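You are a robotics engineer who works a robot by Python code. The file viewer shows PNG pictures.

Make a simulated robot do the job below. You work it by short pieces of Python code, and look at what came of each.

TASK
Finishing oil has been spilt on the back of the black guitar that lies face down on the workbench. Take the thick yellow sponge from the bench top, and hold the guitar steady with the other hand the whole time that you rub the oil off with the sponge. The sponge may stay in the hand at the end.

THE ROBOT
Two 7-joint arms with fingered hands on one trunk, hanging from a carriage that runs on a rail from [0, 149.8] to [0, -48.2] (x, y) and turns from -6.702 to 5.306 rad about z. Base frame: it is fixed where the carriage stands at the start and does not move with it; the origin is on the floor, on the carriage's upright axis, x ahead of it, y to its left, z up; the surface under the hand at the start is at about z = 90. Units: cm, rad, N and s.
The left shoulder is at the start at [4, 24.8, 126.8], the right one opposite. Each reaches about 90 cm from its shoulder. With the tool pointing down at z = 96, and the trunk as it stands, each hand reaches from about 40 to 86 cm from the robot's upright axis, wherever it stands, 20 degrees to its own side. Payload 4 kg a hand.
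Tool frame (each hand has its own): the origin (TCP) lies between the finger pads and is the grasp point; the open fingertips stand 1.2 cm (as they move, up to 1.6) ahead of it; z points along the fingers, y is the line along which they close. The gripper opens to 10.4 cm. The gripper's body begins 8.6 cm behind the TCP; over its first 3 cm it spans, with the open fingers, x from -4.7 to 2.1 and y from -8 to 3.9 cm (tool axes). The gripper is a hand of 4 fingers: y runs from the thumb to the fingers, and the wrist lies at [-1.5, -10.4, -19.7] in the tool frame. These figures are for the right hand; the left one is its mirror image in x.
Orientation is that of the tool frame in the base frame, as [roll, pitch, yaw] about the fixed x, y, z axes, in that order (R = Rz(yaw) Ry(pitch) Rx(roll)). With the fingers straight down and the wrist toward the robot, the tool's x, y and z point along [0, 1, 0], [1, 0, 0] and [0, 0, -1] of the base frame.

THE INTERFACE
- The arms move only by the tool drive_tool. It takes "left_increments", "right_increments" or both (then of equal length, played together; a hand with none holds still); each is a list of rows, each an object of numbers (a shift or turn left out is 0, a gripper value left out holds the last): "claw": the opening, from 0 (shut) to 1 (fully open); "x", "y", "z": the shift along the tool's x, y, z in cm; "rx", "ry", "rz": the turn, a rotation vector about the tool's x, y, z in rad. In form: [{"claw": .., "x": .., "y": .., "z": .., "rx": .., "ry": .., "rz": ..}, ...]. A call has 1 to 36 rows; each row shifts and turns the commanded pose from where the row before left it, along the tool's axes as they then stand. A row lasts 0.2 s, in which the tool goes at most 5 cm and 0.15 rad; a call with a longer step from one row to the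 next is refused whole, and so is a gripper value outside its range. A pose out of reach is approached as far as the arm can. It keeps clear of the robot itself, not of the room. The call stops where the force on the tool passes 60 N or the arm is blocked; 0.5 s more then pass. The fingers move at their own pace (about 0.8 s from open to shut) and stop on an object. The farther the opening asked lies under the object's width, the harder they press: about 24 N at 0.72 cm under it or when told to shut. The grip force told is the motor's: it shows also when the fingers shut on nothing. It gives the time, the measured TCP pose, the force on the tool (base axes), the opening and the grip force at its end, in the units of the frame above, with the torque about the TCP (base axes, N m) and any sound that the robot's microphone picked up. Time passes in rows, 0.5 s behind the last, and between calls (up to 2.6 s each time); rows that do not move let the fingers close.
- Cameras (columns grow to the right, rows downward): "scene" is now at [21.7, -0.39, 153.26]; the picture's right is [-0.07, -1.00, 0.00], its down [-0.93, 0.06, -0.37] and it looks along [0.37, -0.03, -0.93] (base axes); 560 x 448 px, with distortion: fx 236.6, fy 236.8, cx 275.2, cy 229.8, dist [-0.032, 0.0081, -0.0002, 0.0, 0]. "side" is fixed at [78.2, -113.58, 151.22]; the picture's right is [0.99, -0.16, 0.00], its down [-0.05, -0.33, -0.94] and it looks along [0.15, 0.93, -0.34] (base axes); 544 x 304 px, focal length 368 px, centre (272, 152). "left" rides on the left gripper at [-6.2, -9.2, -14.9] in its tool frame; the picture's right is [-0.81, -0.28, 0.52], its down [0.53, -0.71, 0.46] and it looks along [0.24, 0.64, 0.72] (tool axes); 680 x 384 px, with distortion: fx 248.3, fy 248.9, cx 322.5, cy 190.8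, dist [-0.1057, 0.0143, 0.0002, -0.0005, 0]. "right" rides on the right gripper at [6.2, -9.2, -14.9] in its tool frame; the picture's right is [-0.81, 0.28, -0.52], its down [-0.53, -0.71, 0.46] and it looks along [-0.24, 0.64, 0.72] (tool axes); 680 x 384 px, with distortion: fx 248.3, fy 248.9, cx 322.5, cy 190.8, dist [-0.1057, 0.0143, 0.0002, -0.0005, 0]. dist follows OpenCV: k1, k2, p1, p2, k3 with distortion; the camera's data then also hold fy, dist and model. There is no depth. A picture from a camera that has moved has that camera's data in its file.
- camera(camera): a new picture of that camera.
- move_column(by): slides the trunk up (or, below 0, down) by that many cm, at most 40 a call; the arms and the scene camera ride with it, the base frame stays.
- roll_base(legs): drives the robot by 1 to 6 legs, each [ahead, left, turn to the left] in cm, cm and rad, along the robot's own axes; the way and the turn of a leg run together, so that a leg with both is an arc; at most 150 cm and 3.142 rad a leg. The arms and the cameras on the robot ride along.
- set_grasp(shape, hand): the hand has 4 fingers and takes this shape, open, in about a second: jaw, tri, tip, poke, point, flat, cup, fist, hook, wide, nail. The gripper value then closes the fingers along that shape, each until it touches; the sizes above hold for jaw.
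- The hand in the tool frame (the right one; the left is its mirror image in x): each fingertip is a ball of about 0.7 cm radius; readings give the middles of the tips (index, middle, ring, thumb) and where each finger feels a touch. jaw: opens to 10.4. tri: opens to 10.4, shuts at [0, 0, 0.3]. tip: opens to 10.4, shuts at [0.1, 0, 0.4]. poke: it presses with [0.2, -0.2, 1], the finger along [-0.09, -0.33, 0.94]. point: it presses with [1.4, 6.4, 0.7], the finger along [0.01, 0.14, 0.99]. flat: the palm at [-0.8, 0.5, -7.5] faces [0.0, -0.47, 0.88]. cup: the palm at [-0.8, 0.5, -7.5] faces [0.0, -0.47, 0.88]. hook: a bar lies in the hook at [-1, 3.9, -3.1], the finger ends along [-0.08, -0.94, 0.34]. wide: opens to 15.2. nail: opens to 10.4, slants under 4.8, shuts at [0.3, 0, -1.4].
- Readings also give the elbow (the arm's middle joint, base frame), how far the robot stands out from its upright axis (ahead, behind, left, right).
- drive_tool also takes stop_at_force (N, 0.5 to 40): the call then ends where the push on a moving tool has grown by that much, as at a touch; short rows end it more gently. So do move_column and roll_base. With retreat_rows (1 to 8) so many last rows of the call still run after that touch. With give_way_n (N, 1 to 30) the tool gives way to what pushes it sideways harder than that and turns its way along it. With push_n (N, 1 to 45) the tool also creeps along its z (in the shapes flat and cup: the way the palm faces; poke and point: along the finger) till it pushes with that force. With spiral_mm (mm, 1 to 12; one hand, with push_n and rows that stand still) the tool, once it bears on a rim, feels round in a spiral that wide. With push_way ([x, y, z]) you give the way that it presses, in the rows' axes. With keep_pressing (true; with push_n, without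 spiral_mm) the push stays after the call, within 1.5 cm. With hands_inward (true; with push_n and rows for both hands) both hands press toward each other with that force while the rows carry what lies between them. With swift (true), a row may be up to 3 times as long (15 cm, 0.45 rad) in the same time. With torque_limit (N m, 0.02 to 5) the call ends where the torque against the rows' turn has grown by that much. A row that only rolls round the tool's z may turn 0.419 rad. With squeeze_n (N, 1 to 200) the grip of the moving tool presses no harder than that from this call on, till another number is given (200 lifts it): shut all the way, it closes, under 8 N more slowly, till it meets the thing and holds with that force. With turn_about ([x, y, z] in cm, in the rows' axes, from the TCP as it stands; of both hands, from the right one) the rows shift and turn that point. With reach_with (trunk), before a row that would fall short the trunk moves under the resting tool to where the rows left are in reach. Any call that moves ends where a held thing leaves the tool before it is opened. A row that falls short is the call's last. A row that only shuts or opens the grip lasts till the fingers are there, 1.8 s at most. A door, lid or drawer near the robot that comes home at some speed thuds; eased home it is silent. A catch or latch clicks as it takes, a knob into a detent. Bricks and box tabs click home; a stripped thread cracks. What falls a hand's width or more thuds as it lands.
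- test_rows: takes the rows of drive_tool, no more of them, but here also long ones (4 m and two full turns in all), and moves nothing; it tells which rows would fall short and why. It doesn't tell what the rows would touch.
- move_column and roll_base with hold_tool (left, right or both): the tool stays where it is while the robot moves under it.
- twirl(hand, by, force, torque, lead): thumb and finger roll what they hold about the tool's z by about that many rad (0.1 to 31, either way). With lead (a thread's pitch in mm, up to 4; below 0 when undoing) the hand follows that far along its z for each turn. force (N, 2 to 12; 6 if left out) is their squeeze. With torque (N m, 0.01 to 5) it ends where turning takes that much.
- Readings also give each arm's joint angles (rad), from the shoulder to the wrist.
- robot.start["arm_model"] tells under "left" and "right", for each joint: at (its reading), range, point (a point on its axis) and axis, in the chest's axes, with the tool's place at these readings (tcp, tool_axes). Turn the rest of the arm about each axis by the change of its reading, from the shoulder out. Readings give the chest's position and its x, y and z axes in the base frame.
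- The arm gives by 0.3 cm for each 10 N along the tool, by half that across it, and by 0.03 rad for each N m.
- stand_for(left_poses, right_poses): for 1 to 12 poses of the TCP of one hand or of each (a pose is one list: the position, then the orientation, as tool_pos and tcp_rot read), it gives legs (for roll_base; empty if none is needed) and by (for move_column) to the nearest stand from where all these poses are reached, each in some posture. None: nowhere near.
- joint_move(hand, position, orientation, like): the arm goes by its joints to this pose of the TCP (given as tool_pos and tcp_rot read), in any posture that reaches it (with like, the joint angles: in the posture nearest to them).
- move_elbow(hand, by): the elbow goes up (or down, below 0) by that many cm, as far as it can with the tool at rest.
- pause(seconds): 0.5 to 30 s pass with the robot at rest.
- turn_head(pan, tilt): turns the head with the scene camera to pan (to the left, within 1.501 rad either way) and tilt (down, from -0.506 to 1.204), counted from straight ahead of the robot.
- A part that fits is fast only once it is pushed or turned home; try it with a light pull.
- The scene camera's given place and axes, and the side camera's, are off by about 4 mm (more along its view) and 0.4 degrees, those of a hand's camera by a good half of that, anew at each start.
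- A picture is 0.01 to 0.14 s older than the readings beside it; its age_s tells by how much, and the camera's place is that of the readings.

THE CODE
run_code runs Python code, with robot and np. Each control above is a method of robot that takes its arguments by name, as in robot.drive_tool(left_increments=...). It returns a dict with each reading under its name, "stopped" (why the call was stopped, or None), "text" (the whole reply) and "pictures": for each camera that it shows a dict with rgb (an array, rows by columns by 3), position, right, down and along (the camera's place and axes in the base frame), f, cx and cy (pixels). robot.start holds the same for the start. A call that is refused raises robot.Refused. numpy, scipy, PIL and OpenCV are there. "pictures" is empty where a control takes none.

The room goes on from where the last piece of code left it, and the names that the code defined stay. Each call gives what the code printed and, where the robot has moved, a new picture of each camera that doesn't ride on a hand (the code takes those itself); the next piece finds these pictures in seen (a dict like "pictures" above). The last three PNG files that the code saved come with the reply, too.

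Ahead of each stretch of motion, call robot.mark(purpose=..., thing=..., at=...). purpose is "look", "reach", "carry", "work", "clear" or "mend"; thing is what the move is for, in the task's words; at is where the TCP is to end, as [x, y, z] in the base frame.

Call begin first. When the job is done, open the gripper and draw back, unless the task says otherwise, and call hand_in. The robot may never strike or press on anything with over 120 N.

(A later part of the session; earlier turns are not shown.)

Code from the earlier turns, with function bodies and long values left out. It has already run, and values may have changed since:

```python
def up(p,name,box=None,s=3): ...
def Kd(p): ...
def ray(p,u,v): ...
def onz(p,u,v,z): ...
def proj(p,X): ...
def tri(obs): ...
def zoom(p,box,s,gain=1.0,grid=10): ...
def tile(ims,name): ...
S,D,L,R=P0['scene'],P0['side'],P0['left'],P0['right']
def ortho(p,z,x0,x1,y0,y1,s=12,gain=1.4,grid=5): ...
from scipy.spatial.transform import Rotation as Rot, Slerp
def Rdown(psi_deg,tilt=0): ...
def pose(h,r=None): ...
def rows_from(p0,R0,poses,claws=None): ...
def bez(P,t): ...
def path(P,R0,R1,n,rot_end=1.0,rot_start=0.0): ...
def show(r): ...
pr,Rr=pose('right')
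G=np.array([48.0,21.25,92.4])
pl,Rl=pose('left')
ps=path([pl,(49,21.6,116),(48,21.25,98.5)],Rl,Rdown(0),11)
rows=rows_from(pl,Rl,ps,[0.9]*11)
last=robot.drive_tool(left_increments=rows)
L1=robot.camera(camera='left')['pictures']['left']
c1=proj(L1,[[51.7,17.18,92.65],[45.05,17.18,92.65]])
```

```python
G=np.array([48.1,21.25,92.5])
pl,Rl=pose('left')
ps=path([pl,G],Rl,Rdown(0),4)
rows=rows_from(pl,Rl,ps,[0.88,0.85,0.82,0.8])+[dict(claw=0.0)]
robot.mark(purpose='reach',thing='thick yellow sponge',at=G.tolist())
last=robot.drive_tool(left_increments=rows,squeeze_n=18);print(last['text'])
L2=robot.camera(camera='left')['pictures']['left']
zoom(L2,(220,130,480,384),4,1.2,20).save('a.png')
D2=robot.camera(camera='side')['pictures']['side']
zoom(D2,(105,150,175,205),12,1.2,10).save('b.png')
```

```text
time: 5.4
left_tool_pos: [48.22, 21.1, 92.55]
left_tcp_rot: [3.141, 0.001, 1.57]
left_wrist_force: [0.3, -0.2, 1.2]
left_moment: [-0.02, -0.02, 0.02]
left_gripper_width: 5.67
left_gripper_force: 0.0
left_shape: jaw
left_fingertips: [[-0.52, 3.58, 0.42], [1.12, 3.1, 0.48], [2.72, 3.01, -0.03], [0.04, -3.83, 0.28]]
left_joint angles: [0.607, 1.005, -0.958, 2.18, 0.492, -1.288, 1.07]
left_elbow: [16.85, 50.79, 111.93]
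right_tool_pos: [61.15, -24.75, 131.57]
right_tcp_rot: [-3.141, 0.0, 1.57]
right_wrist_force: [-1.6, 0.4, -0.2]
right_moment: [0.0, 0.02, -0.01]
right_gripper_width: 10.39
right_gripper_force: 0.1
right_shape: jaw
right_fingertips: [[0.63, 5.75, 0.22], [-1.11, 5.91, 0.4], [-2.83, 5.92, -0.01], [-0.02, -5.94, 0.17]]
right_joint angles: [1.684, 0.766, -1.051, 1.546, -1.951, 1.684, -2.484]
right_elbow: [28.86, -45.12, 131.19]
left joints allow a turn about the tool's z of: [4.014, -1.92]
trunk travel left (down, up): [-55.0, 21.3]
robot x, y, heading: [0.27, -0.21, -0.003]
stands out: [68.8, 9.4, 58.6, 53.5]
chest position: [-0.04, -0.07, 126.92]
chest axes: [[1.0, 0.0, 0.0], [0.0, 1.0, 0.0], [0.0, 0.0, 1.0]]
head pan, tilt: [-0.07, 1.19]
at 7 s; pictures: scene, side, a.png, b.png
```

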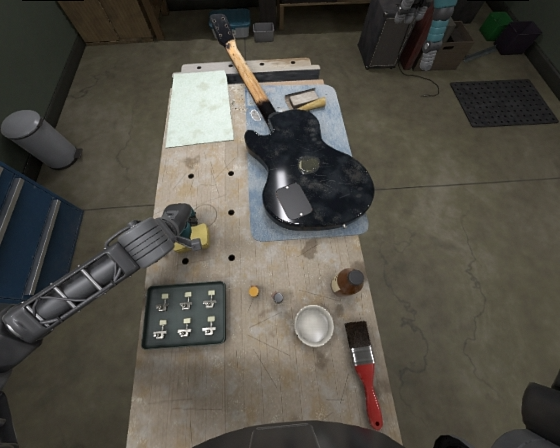

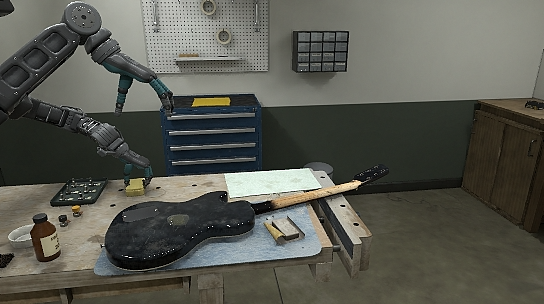

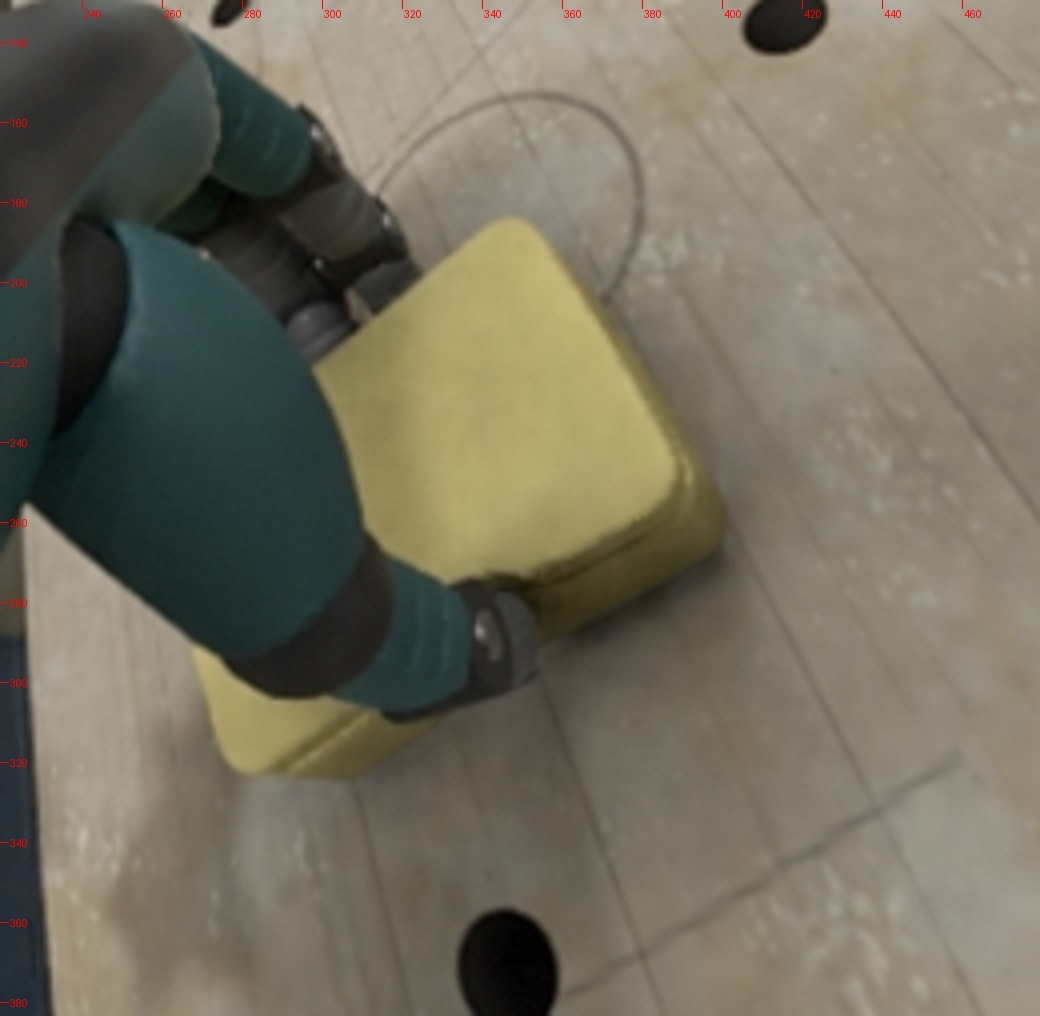

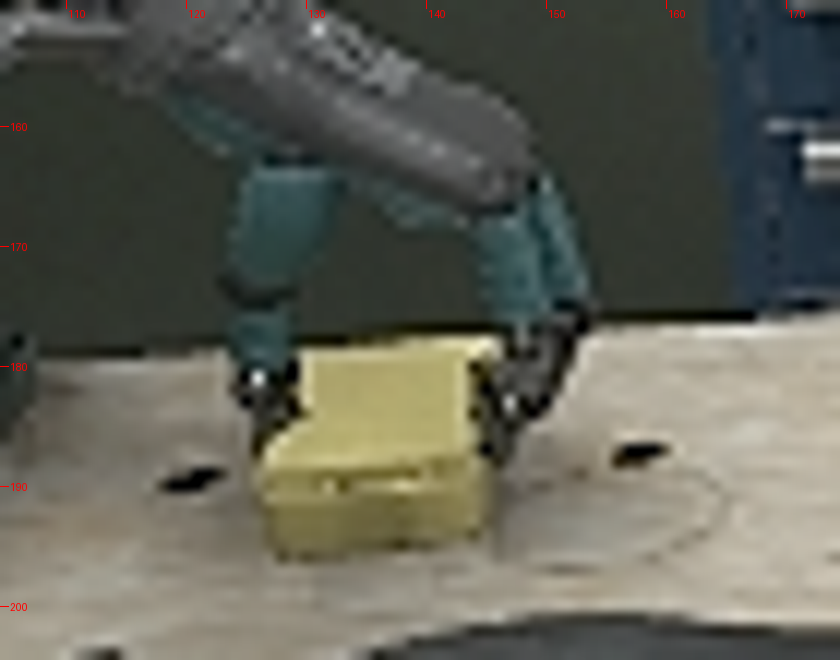

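```python
r=robot.camera(camera='left');print(r['text']);L2=r['pictures']['left']
ortho(L2,93.2,40,56,13,31,40,1.0,2).save('b.png')
```

```text
taken
at 7 s; pictures: b.png
```

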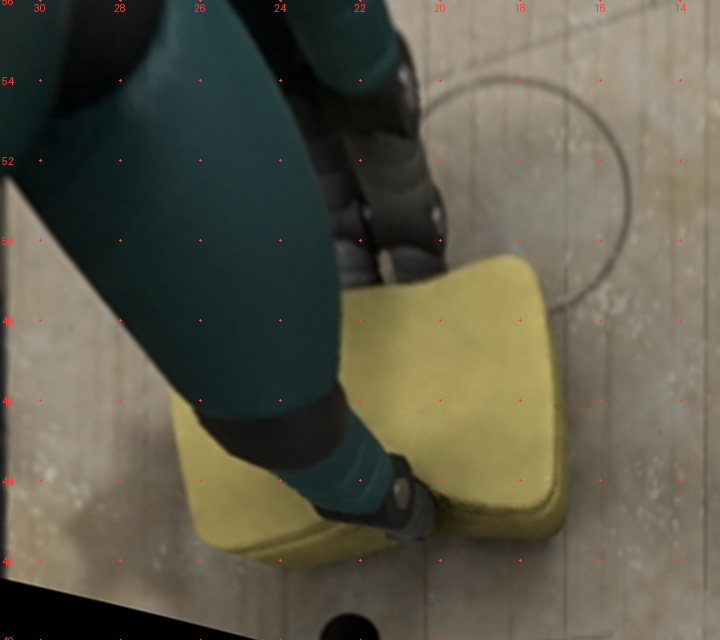

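```python
print({k:v for k,v in r.items() if k!='pictures'})
print(robot.test_rows(left_increments=[dict(z=-1.0)])['text'])
D2=robot.camera(camera='side')['pictures']['side'];S2=robot.camera(camera='scene')['pictures']['scene'];R2=robot.camera(camera='right')['pictures']['right']
tile([zoom(D2,(105,150,175,205),10,1.2,10),zoom(S2,(155,195,225,260),9,1.2,10)],'b.png')
zoom(L2,(220,130,480,384),4,1.2,20).save('a.png')
```

```text
{'stopped': None, 'text': 'taken', 'taken': ''}
every row is in reach
left fingertips at the last pose, as now bent (base frame): [[49.3, 20.5, 93.1], [48.9, 22.2, 93.1], [48.8, 23.9, 93.5], [43.4, 21.0, 93.3]]
at 7 s; pictures: scene, side, b.png, a.png
```

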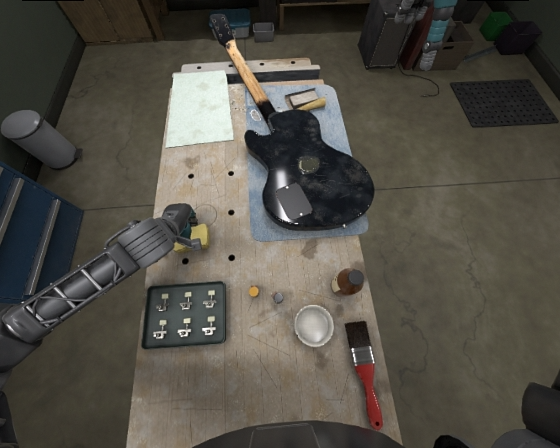

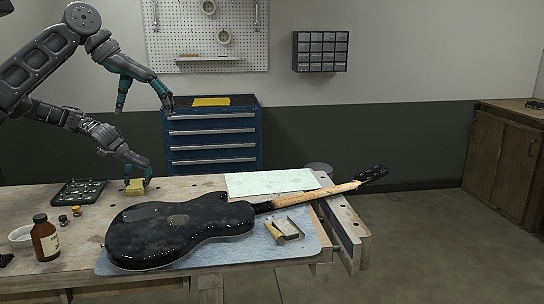

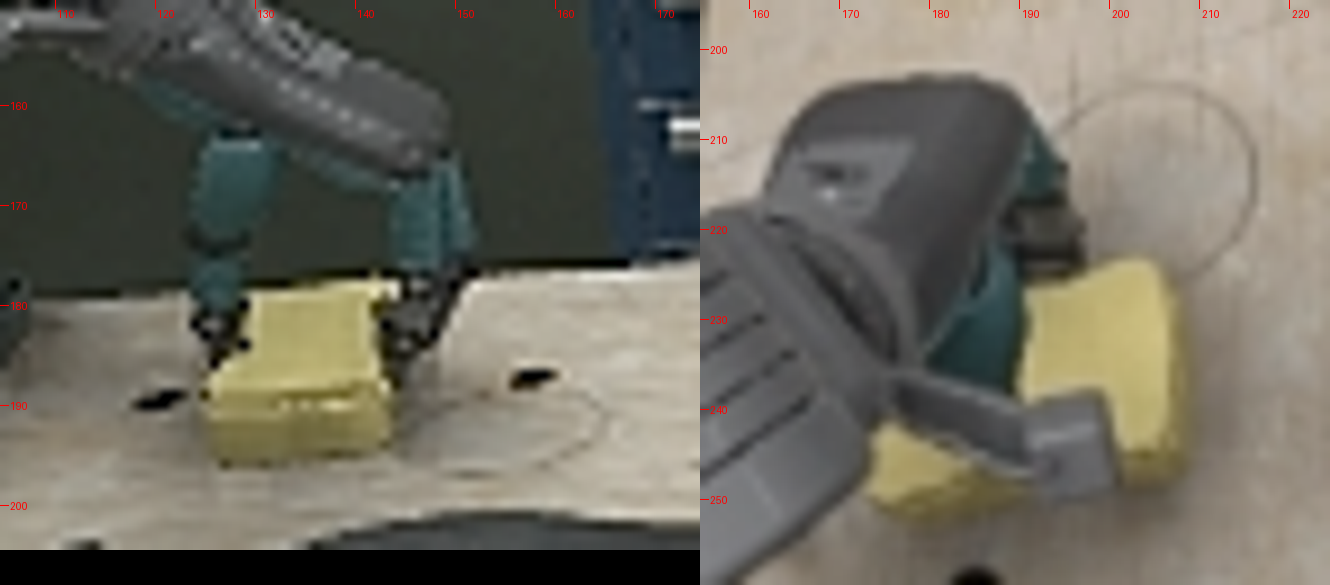

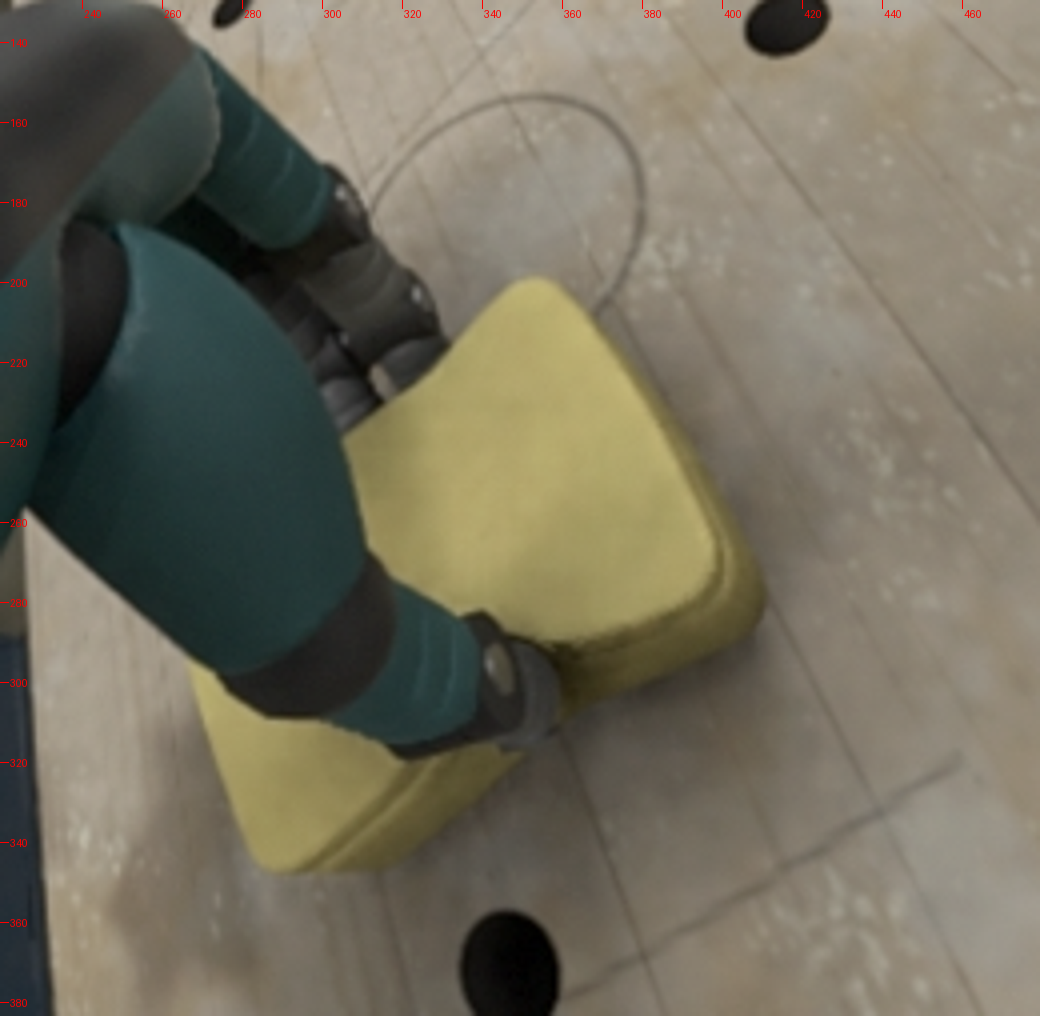

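```python
H=np.array([52.5,-22.3,98.0])
pr,Rr=pose('right')
ps=path([pr,(53.5,-22.8,114),H],Rr,Rdown(30),12,rot_end=0.9)
rows=rows_from(pr,Rr,ps,list(np.linspace(0.93,0.35,9))+[0.35]*3)
print(max(np.linalg.norm([r['x'],r['y'],r['z']]) for r in rows), robot.test_rows(right_increments=rows+[dict(z=2.0)])['text'])
robot.mark(purpose='reach',thing='black guitar',at=[52.5,-22.3,96.9])
last=robot.drive_tool(right_increments=rows);show(last)
if last['stopped'] is None:
    robot.mark(purpose='work',thing='black guitar (hold it steady)',at=[52.5,-22.3,96.9])
    last=robot.drive_tool(right_increments=[dict()]*8,push_n=12,keep_pressing=True);print(last['text'])
R3=robot.camera(camera='right')['pictures']['right']
zoom(R3,(0,0,680,384),2,1.3,50).save('a.png')
```

```text
3.830979551517812 every row is in reach
right fingertips at the last pose, as now bent (base frame): [[57.3, -18.8, 95.7], [58.2, -20.3, 95.6], [59.1, -21.7, 96.0], [47.4, -25.2, 95.8]]
time 10.1
stopped None
left_tool_pos [48.16, 21.07, 92.73]
left_tcp_rot [-3.14, 0.002, 1.568]
left_wrist_force [-1.9, 0.3, 3.6]
left_moment [0.0, 0.14, -0.02]
left_gripper_width 0.28
left_gripper_force 18.2
right_tool_pos [52.57, -22.28, 97.94]
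right_tcp_rot [-3.139, 0.001, 2.097]
right_wrist_force [0.3, -1.2, -0.2]
right_moment [0.0, -0.03, -0.03]
right_gripper_width 3.34
right_gripper_force 0.0
time: 12.2
left_tool_pos: [48.2, 21.04, 92.73]
left_tcp_rot: [-3.14, 0.002, 1.568]
left_wrist_force: [-1.7, 0.0, 4.3]
left_mean force: [-1.08, 0.31, 4.51]
left_moment: [-0.01, 0.11, -0.02]
left_gripper_width: 0.27
left_gripper_force: 17.9
left_shape: jaw
left_fingertips: [[-0.5, -0.24, 0.14], [1.25, -0.18, 0.38], [2.84, 0.21, 0.12], [-0.23, -3.33, 0.32]]
left_joint angles: [0.609, 1.007, -0.956, 2.183, 0.499, -1.292, 1.068]
left_elbow: [16.85, 50.79, 111.93]
right_tool_pos: [52.87, -22.38, 96.61]
right_tcp_rot: [3.135, 0.0, 2.095]
right_wrist_force: [1.1, 0.0, 9.8]
right_mean force: [-1.07, -0.14, 7.76]
right_still pressing with: 12
right_moment: [0.14, -0.06, -0.01]
right_gripper_width: 3.71
right_gripper_force: 8.2
right_shape: jaw
right_fingertips: [[0.62, 2.49, 0.32], [-1.04, 2.45, 0.4], [-2.72, 2.66, 0.0], [0.03, -2.49, 0.19]]
right_touch: [[0.93, 2.49, 1.21], [-0.66, 2.21, 1.1], -, [0.4, -2.78, 1.2]]
right_joint angles: [1.002, 1.124, -1.208, 1.995, -2.086, 0.909, -2.749]
right_elbow: [18.81, -52.75, 118.84]
right joints allow a turn about the tool's z of: [5.934, -0.175]
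trunk travel left (down, up): [-55.0, 21.3]
robot x, y, heading: [0.27, -0.21, -0.003]
stands out: [59.6, 9.4, 58.6, 60.4]
chest position: [0.01, -0.08, 126.92]
chest axes: [[1.0, 0.0, 0.0006], [0.0, 1.0, -0.0001], [-0.0006, 0.0001, 1.0]]
head pan, tilt: [-0.07, 1.19]
at 12 s; pictures: scene, side, a.png
```

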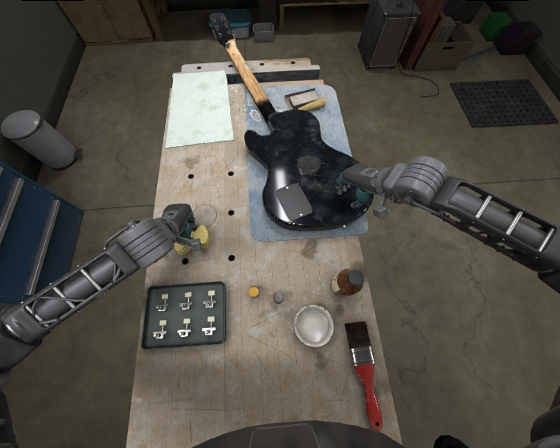

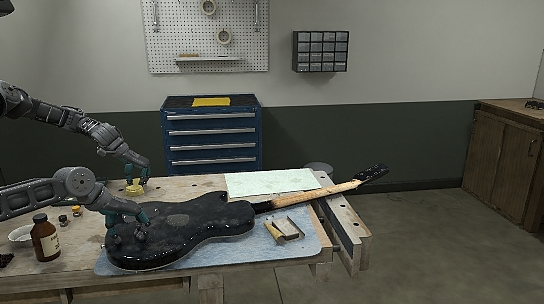

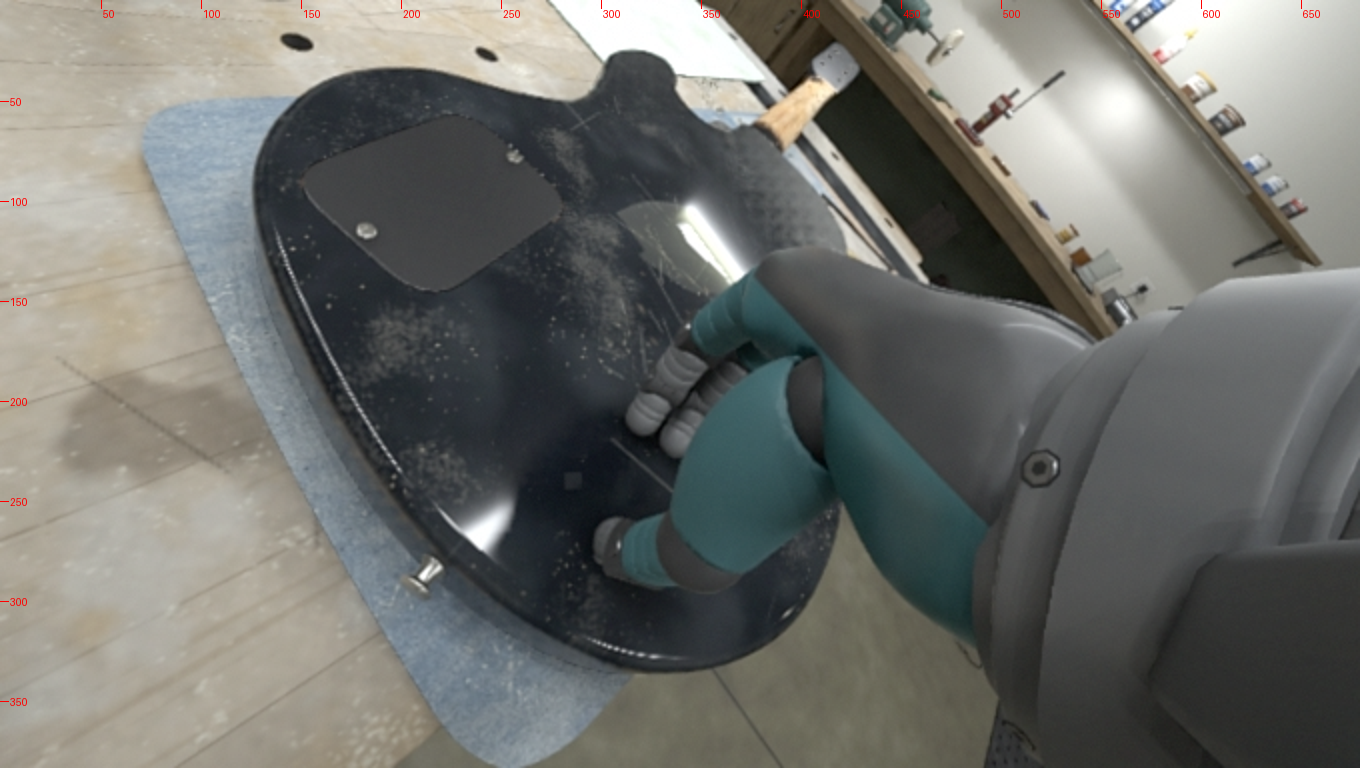

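```python
L3=robot.camera(camera='left')['pictures']['left'];D3=robot.camera(camera='side')['pictures']['side'];S3=robot.camera(camera='scene')['pictures']['scene']
tile([zoom(D3,(105,150,175,205),10,1.2,10),zoom(S3,(155,195,225,260),9,1.2,10)],'b.png')
zoom(L3,(220,130,480,384),4,1.2,20).save('a.png')
print(robot.test_rows(left_increments=[dict(z=-1.0)])['text'])
```

```text
every row is in reach
left fingertips at the last pose, as now bent (base frame): [[47.8, 20.6, 93.4], [47.9, 22.3, 93.2], [48.3, 23.9, 93.5], [44.8, 20.9, 93.3]]
at 12 s; pictures: scene, side, b.png, a.png
```

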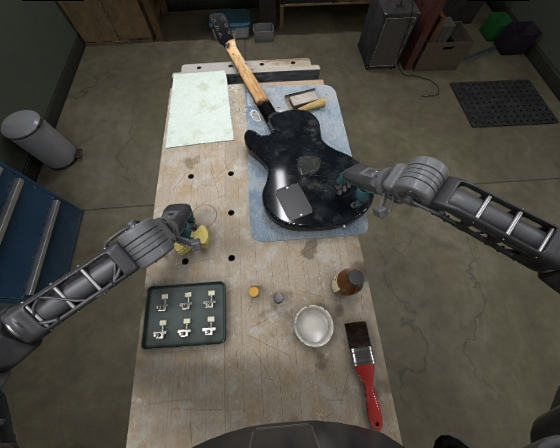

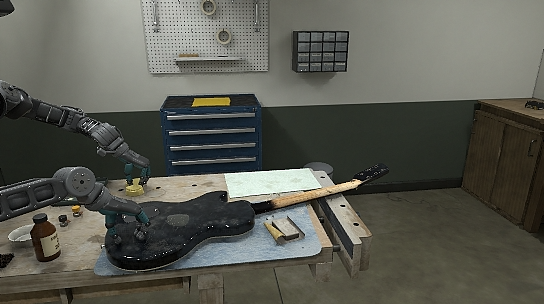

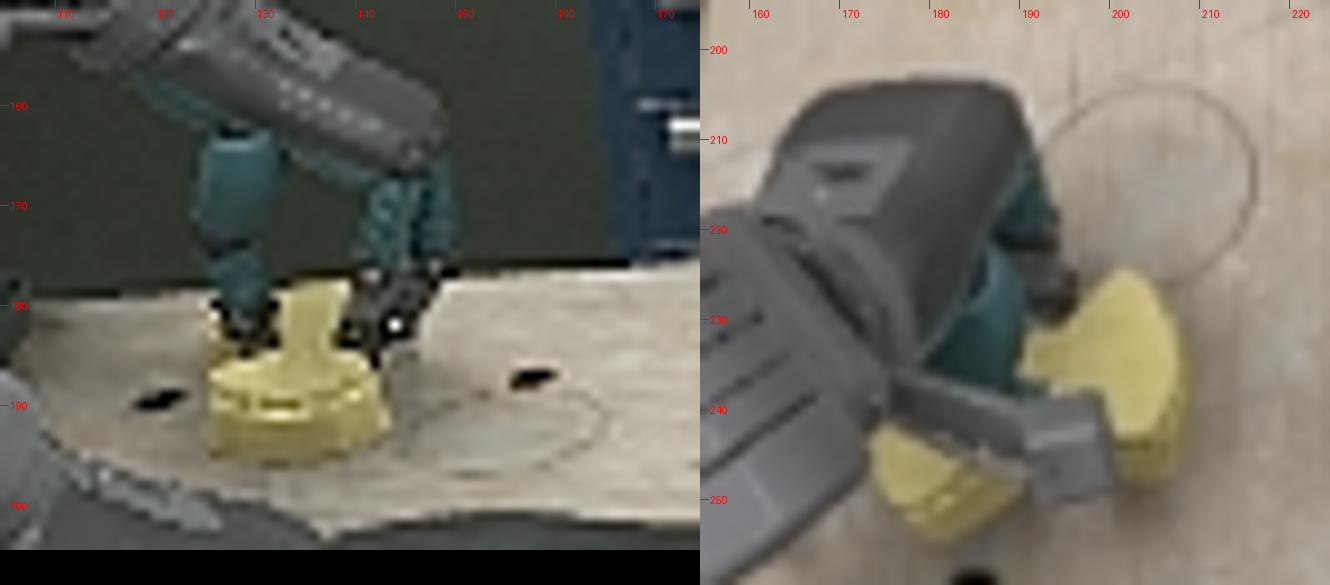

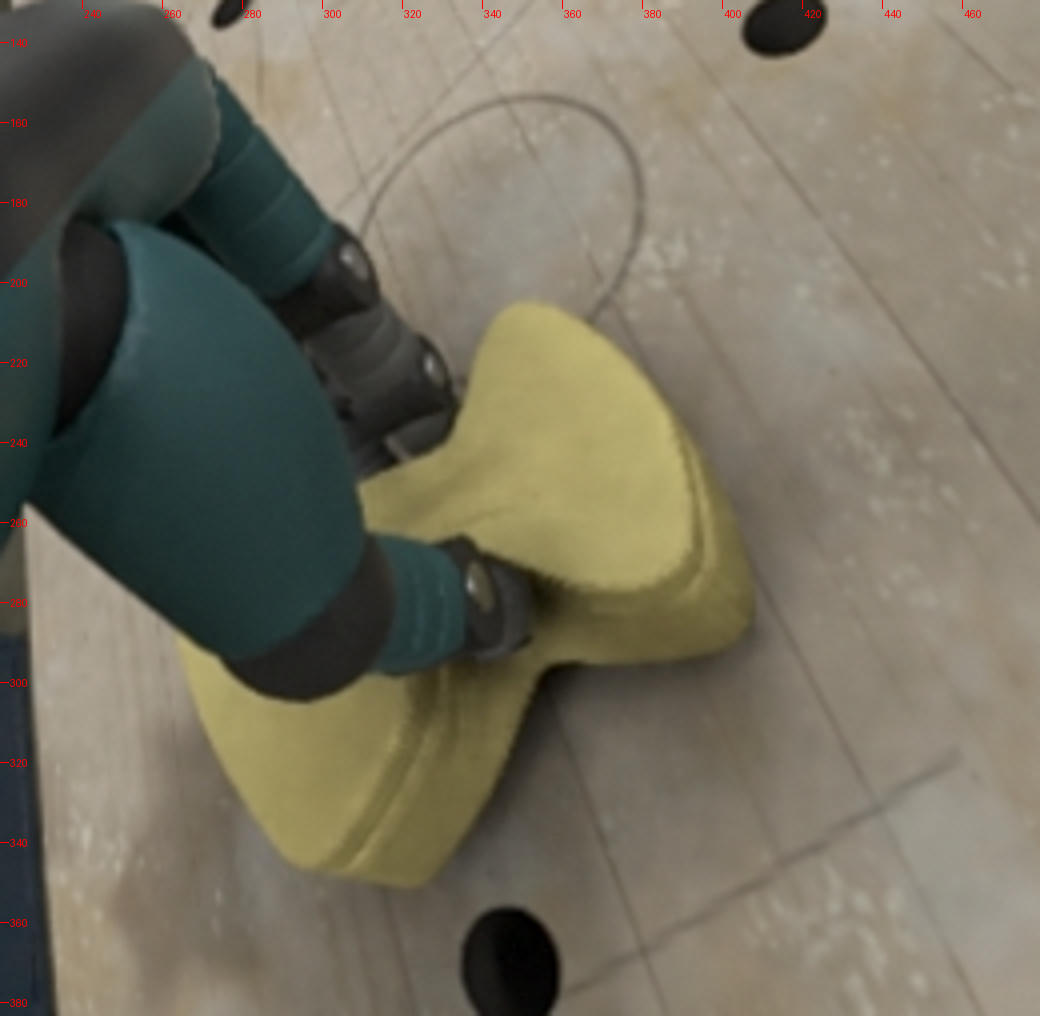

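```python
OIL=np.array([65.35,-13.15]);RW=Rdown(-35)
off=RW.apply([0.6,-1.9,0])[:2]
C=np.r_[OIL-off,99.6];print(C)
pl,Rl=pose('left')
ps=path([pl,pl+[0,0,15],C+[-1,2,9],C],Rl,RW,15,rot_start=0.1,rot_end=0.92)
rows=rows_from(pl,Rl,ps)
print(max(np.linalg.norm([r['x'],r['y'],r['z']]) for r in rows));print(np.array([p for p,_ in ps]).round(1))
circ=[(np.r_[C[:2]+3.5*np.array([np.cos(a),np.sin(a)]),98],RW) for a in np.arange(0,6.3,np.pi/4)]
t=robot.test_rows(left_increments=rows_from(pl,Rl,ps+circ))['text'];print(t)
if t.startswith('every row'):
    robot.mark(purpose='carry',thing='thick yellow sponge',at=C.round(1).tolist())
    last=robot.drive_tool(left_increments=rows);print(last['text'])
    L4=robot.camera(camera='left')['pictures']['left'];R4=robot.camera(camera='right')['pictures']['right']
    zoom(L4,(0,0,680,384),2,1.3,50).save('a.png');zoom(R4,(200,0,480,240),4,1.3,20).save('b.png')
```

```text
[ 66.56224302 -14.73128646  99.6       ]
4.22190913320821
[[ 48.3  20.9  94.2]
 [ 48.6  20.3  96.4]
 [ 49.3  18.9  98.7]
 [ 50.5  16.6 100.8]
 [ 52.   13.7 102.5]
 [ 53.7  10.3 103.9]
 [ 55.6   6.7 104.7]
 [ 57.5   3.  105.3]
 [ 59.4  -0.7 105.4]
 [ 61.2  -4.3 105.2]
 [ 62.9  -7.6 104.6]
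 [ 64.4 -10.4 103.7]
 [ 65.5 -12.7 102.5]
 [ 66.3 -14.2 101. ]
 [ 66.6 -14.7  99.6]]
every row is in reach
left fingertips at the last pose, as now bent (base frame): [[69.6, -14.9, 97.5], [70.6, -13.5, 97.3], [71.9, -12.5, 97.7], [67.3, -12.9, 97.4]]
time: 13.0
left_tool_pos: [48.25, 21.0, 93.18]
left_tcp_rot: [3.141, 0.002, 1.568]
left_wrist_force: [0.0, 0.5, 6.3]
left_moment: [0.02, 0.11, 0.0]
left_gripper_width: 0.22
left_gripper_force: 17.5
left_shape: jaw
left_fingertips: [[-0.5, -0.53, 0.11], [1.18, -0.36, 0.34], [2.74, 0.13, 0.11], [-0.32, -2.61, 0.29]]
left_joint angles: [0.611, 1.005, -0.946, 2.187, 0.506, -1.299, 1.063]
left_elbow: [16.53, 50.89, 111.96]
right_tool_pos: [52.9, -22.13, 96.73]
right_tcp_rot: [3.13, 0.0, 2.098]
right_wrist_force: [0.3, 0.5, 11.6]
right_still pressing with: 12
right_moment: [0.06, 0.04, 0.0]
right_gripper_width: 3.6
right_gripper_force: 0.0
right_shape: jaw
right_fingertips: [[0.59, 2.29, 0.44], [-1.11, 2.58, 0.41], [-2.72, 2.66, 0.0], [-0.05, -2.26, 0.22]]
right_touch: [[0.98, 2.42, 1.21], [-0.71, 2.31, 1.24], -, [0.36, -2.6, 1.07]]
right_joint angles: [0.998, 1.124, -1.208, 1.995, -2.091, 0.902, -2.745]
right_elbow: [18.5, -52.58, 118.77]
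left joints allow a turn about the tool's z of: [4.014, -1.92]
trunk travel left (down, up): [-55.1, 21.2]
robot x, y, heading: [0.27, -0.21, -0.003]
stands out: [59.7, 9.4, 58.6, 60.4]
chest position: [0.09, 0.0, 126.88]
chest axes: [[1.0, -0.0001, 0.001], [0.0001, 1.0, 0.0], [-0.001, 0.0, 1.0]]
head pan, tilt: [-0.07, 1.19]
stopped in row 2 (right hand): the held thing left the tool; the commanded pose is now the measured one
at 13 s; pictures: scene, side, a.png, b.png
```

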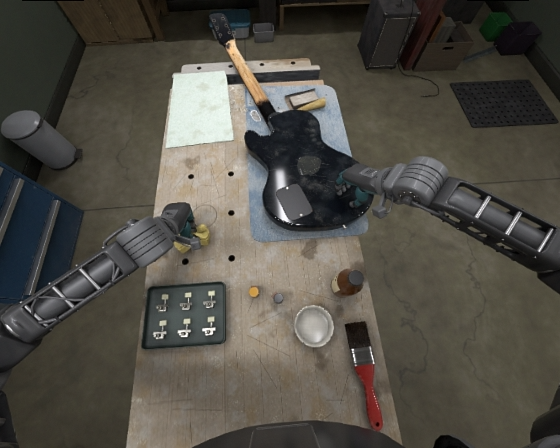

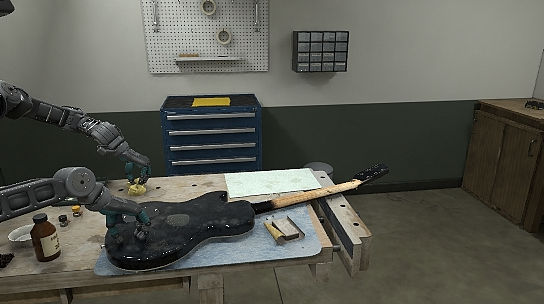

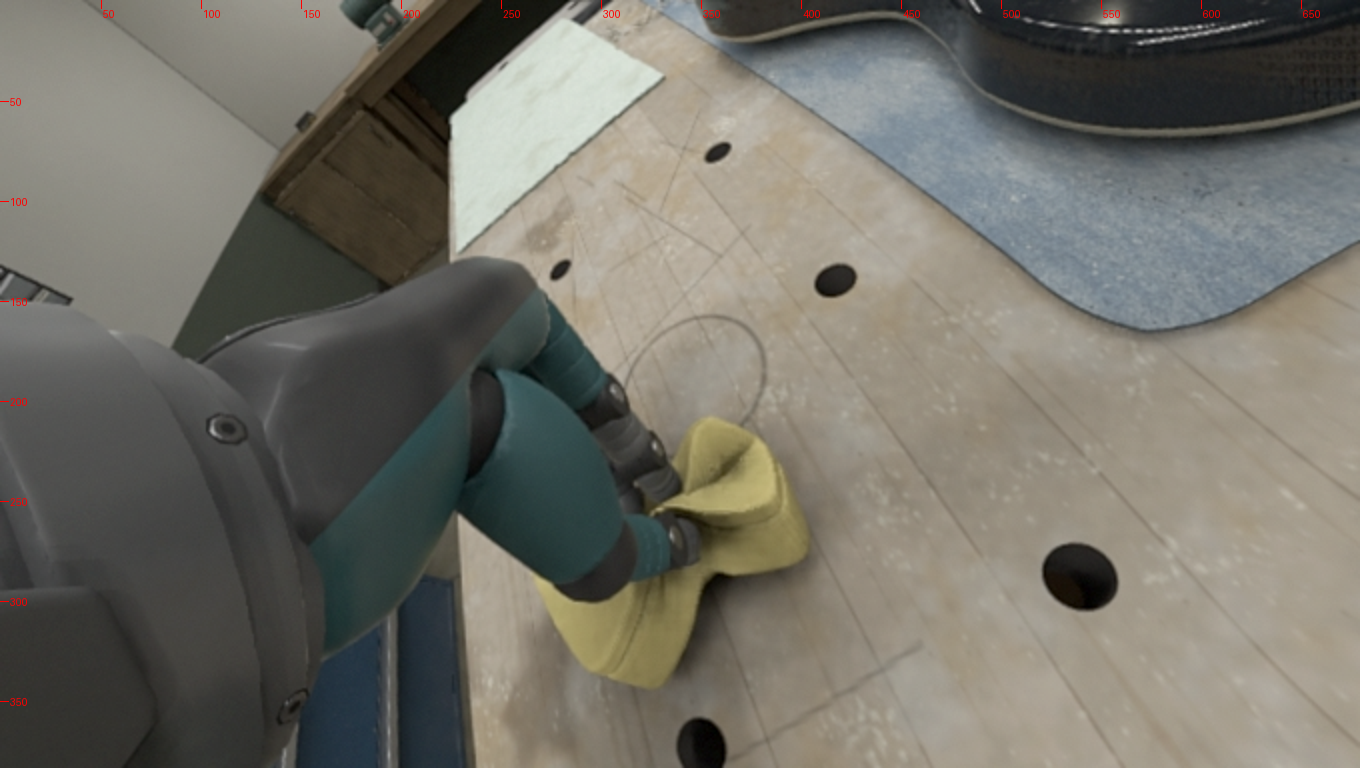

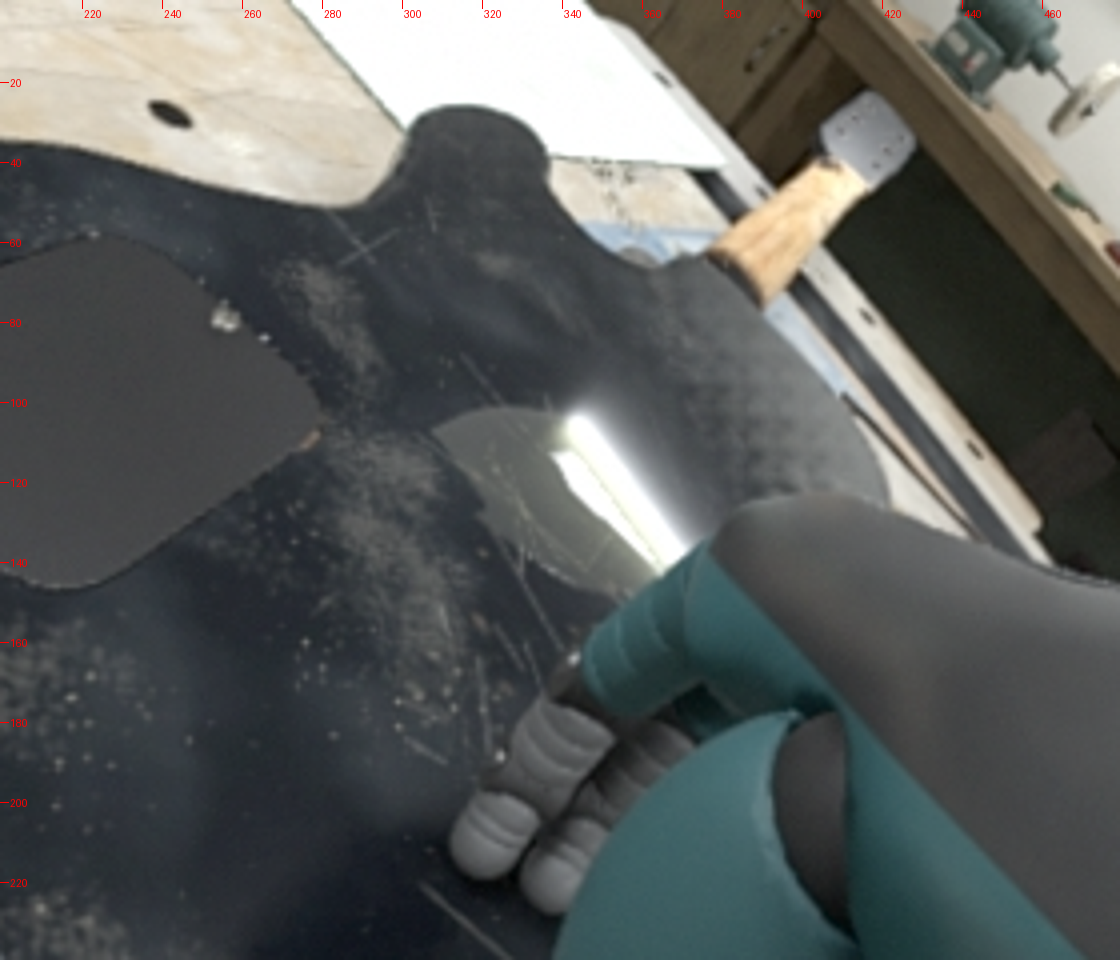

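```python
L4=robot.camera(camera='left')['pictures']['left'];D4=robot.camera(camera='side')['pictures']['side'];S4=robot.camera(camera='scene')['pictures']['scene']
tile([zoom(D4,(105,150,175,205),10,1.2,10),zoom(S4,(155,195,225,260),9,1.2,10)],'b.png')
zoom(L4,(220,130,480,384),4,1.2,20).save('a.png')
print(robot.test_rows(left_increments=[dict(z=-1.0)])['text'])
```

```text
every row is in reach
left fingertips at the last pose, as now bent (base frame): [[47.6, 20.6, 93.7], [47.8, 22.3, 93.5], [48.2, 23.9, 93.7], [45.5, 20.8, 93.6]]
at 13 s; pictures: scene, side, b.png, a.png
```

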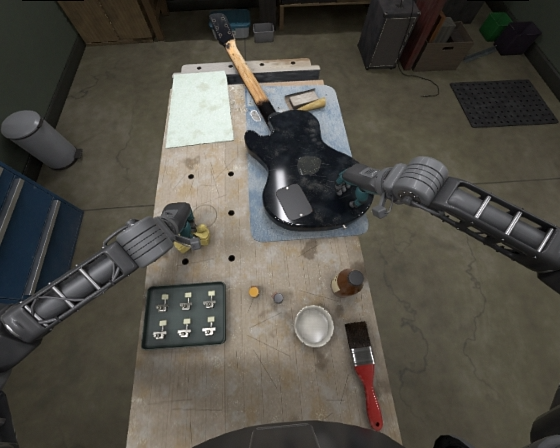

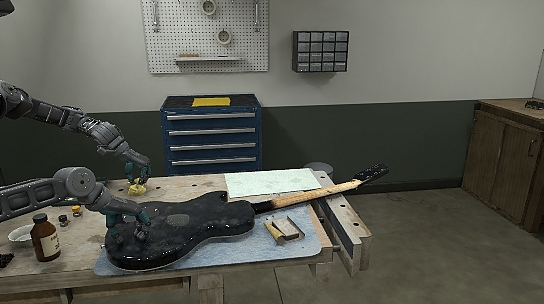

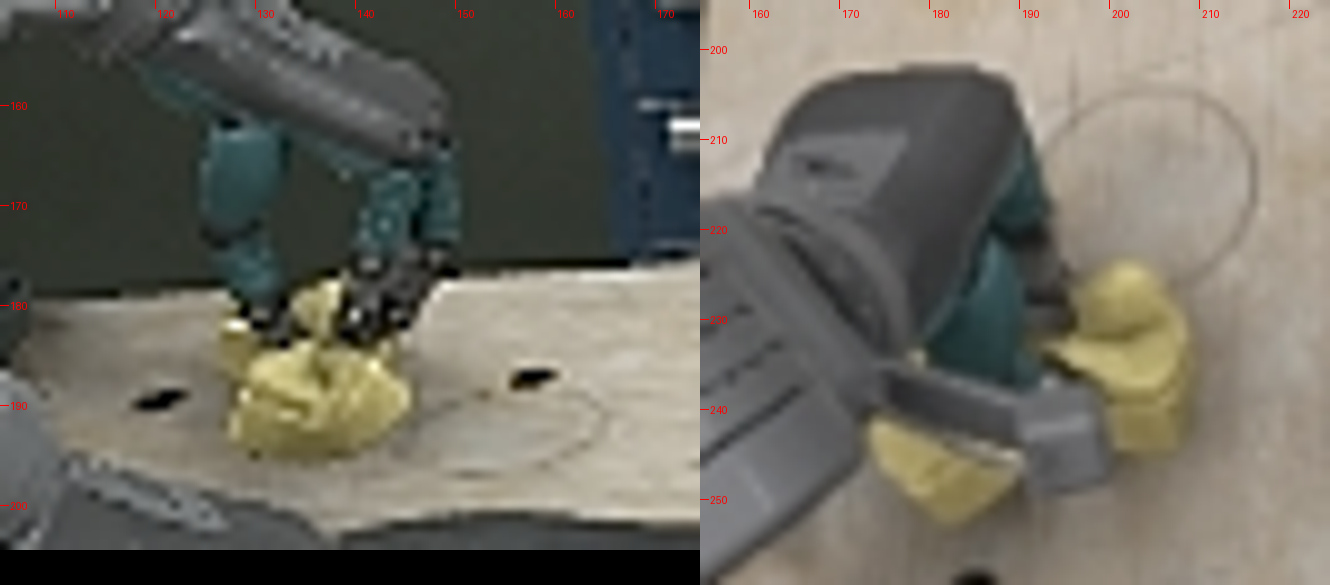

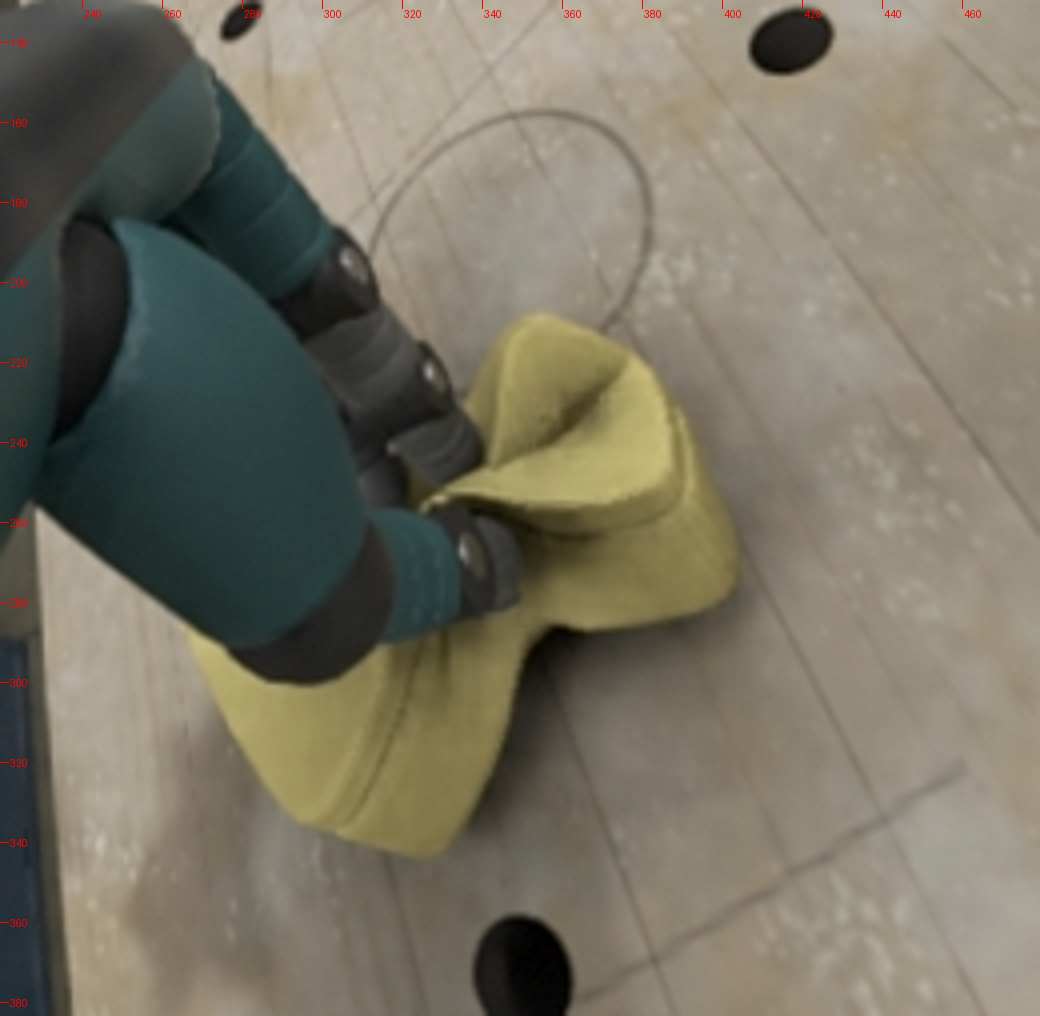

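```python
robot.mark(purpose='mend',thing='thick yellow sponge',at=[48.0,21.1,92.45])
rows=[dict(claw=0.14,z=0.1,y=-0.1),dict(claw=0.26,z=0.25,y=-0.1),dict(claw=0.35,z=0.3,y=-0.1),dict()]
last=robot.drive_tool(left_increments=rows,squeeze_n=10);print(last['text'])
def lookL():
    global L4,D4,S4
    L4=robot.camera(camera='left')['pictures']['left'];D4=robot.camera(camera='side')['pictures']['side'];S4=robot.camera(camera='scene')['pictures']['scene']
    tile([zoom(D4,(105,150,175,205),10,1.2,10),zoom(S4,(155,195,225,260),9,1.2,10)],'b.png')
    zoom(L4,(220,130,480,384),4,1.2,20).save('a.png')
lookL()
```

```text
time: 14.4
left_tool_pos: [47.69, 21.22, 92.32]
left_tcp_rot: [-3.14, 0.002, 1.568]
left_wrist_force: [-1.3, -1.1, 3.3]
left_moment: [0.01, -0.02, -0.01]
left_gripper_width: 4.62
left_gripper_force: 9.6
left_shape: jaw
left_fingertips: [[-0.45, 3.26, 0.32], [1.11, 3.32, 0.27], [2.7, 3.11, -0.04], [0.01, -2.71, 0.31]]
left_joint angles: [0.592, 1.011, -0.953, 2.189, 0.487, -1.286, 1.073]
left_elbow: [16.19, 51.0, 111.91]
right_tool_pos: [52.78, -22.29, 96.76]
right_tcp_rot: [3.133, 0.0, 2.096]
right_wrist_force: [2.1, 0.5, 10.3]
right_still pressing with: 12
right_moment: [0.06, 0.01, -0.05]
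right_gripper_width: 3.94
right_gripper_force: 0.0
right_shape: jaw
right_fingertips: [[0.58, 2.83, 0.46], [-1.13, 2.59, 0.42], [-2.72, 2.66, 0.0], [0.0, -2.81, 0.35]]
right_touch: [[1.0, 3.02, 1.24], -, -, [0.42, -3.12, 1.15]]
right_joint angles: [1.002, 1.122, -1.208, 1.995, -2.087, 0.909, -2.747]
right_elbow: [18.5, -52.58, 118.77]
left joints allow a turn about the tool's z of: [4.014, -1.92]
trunk travel left (down, up): [-55.1, 21.2]
robot x, y, heading: [0.27, -0.21, -0.003]
stands out: [59.7, 9.4, 58.7, 60.4]
chest position: [0.08, -0.01, 126.86]
chest axes: [[1.0, 0.0, 0.0009], [0.0, 1.0, -0.0001], [-0.0009, 0.0001, 1.0]]
head pan, tilt: [-0.07, 1.19]
at 15 s; pictures: scene, side, b.png, a.png
```

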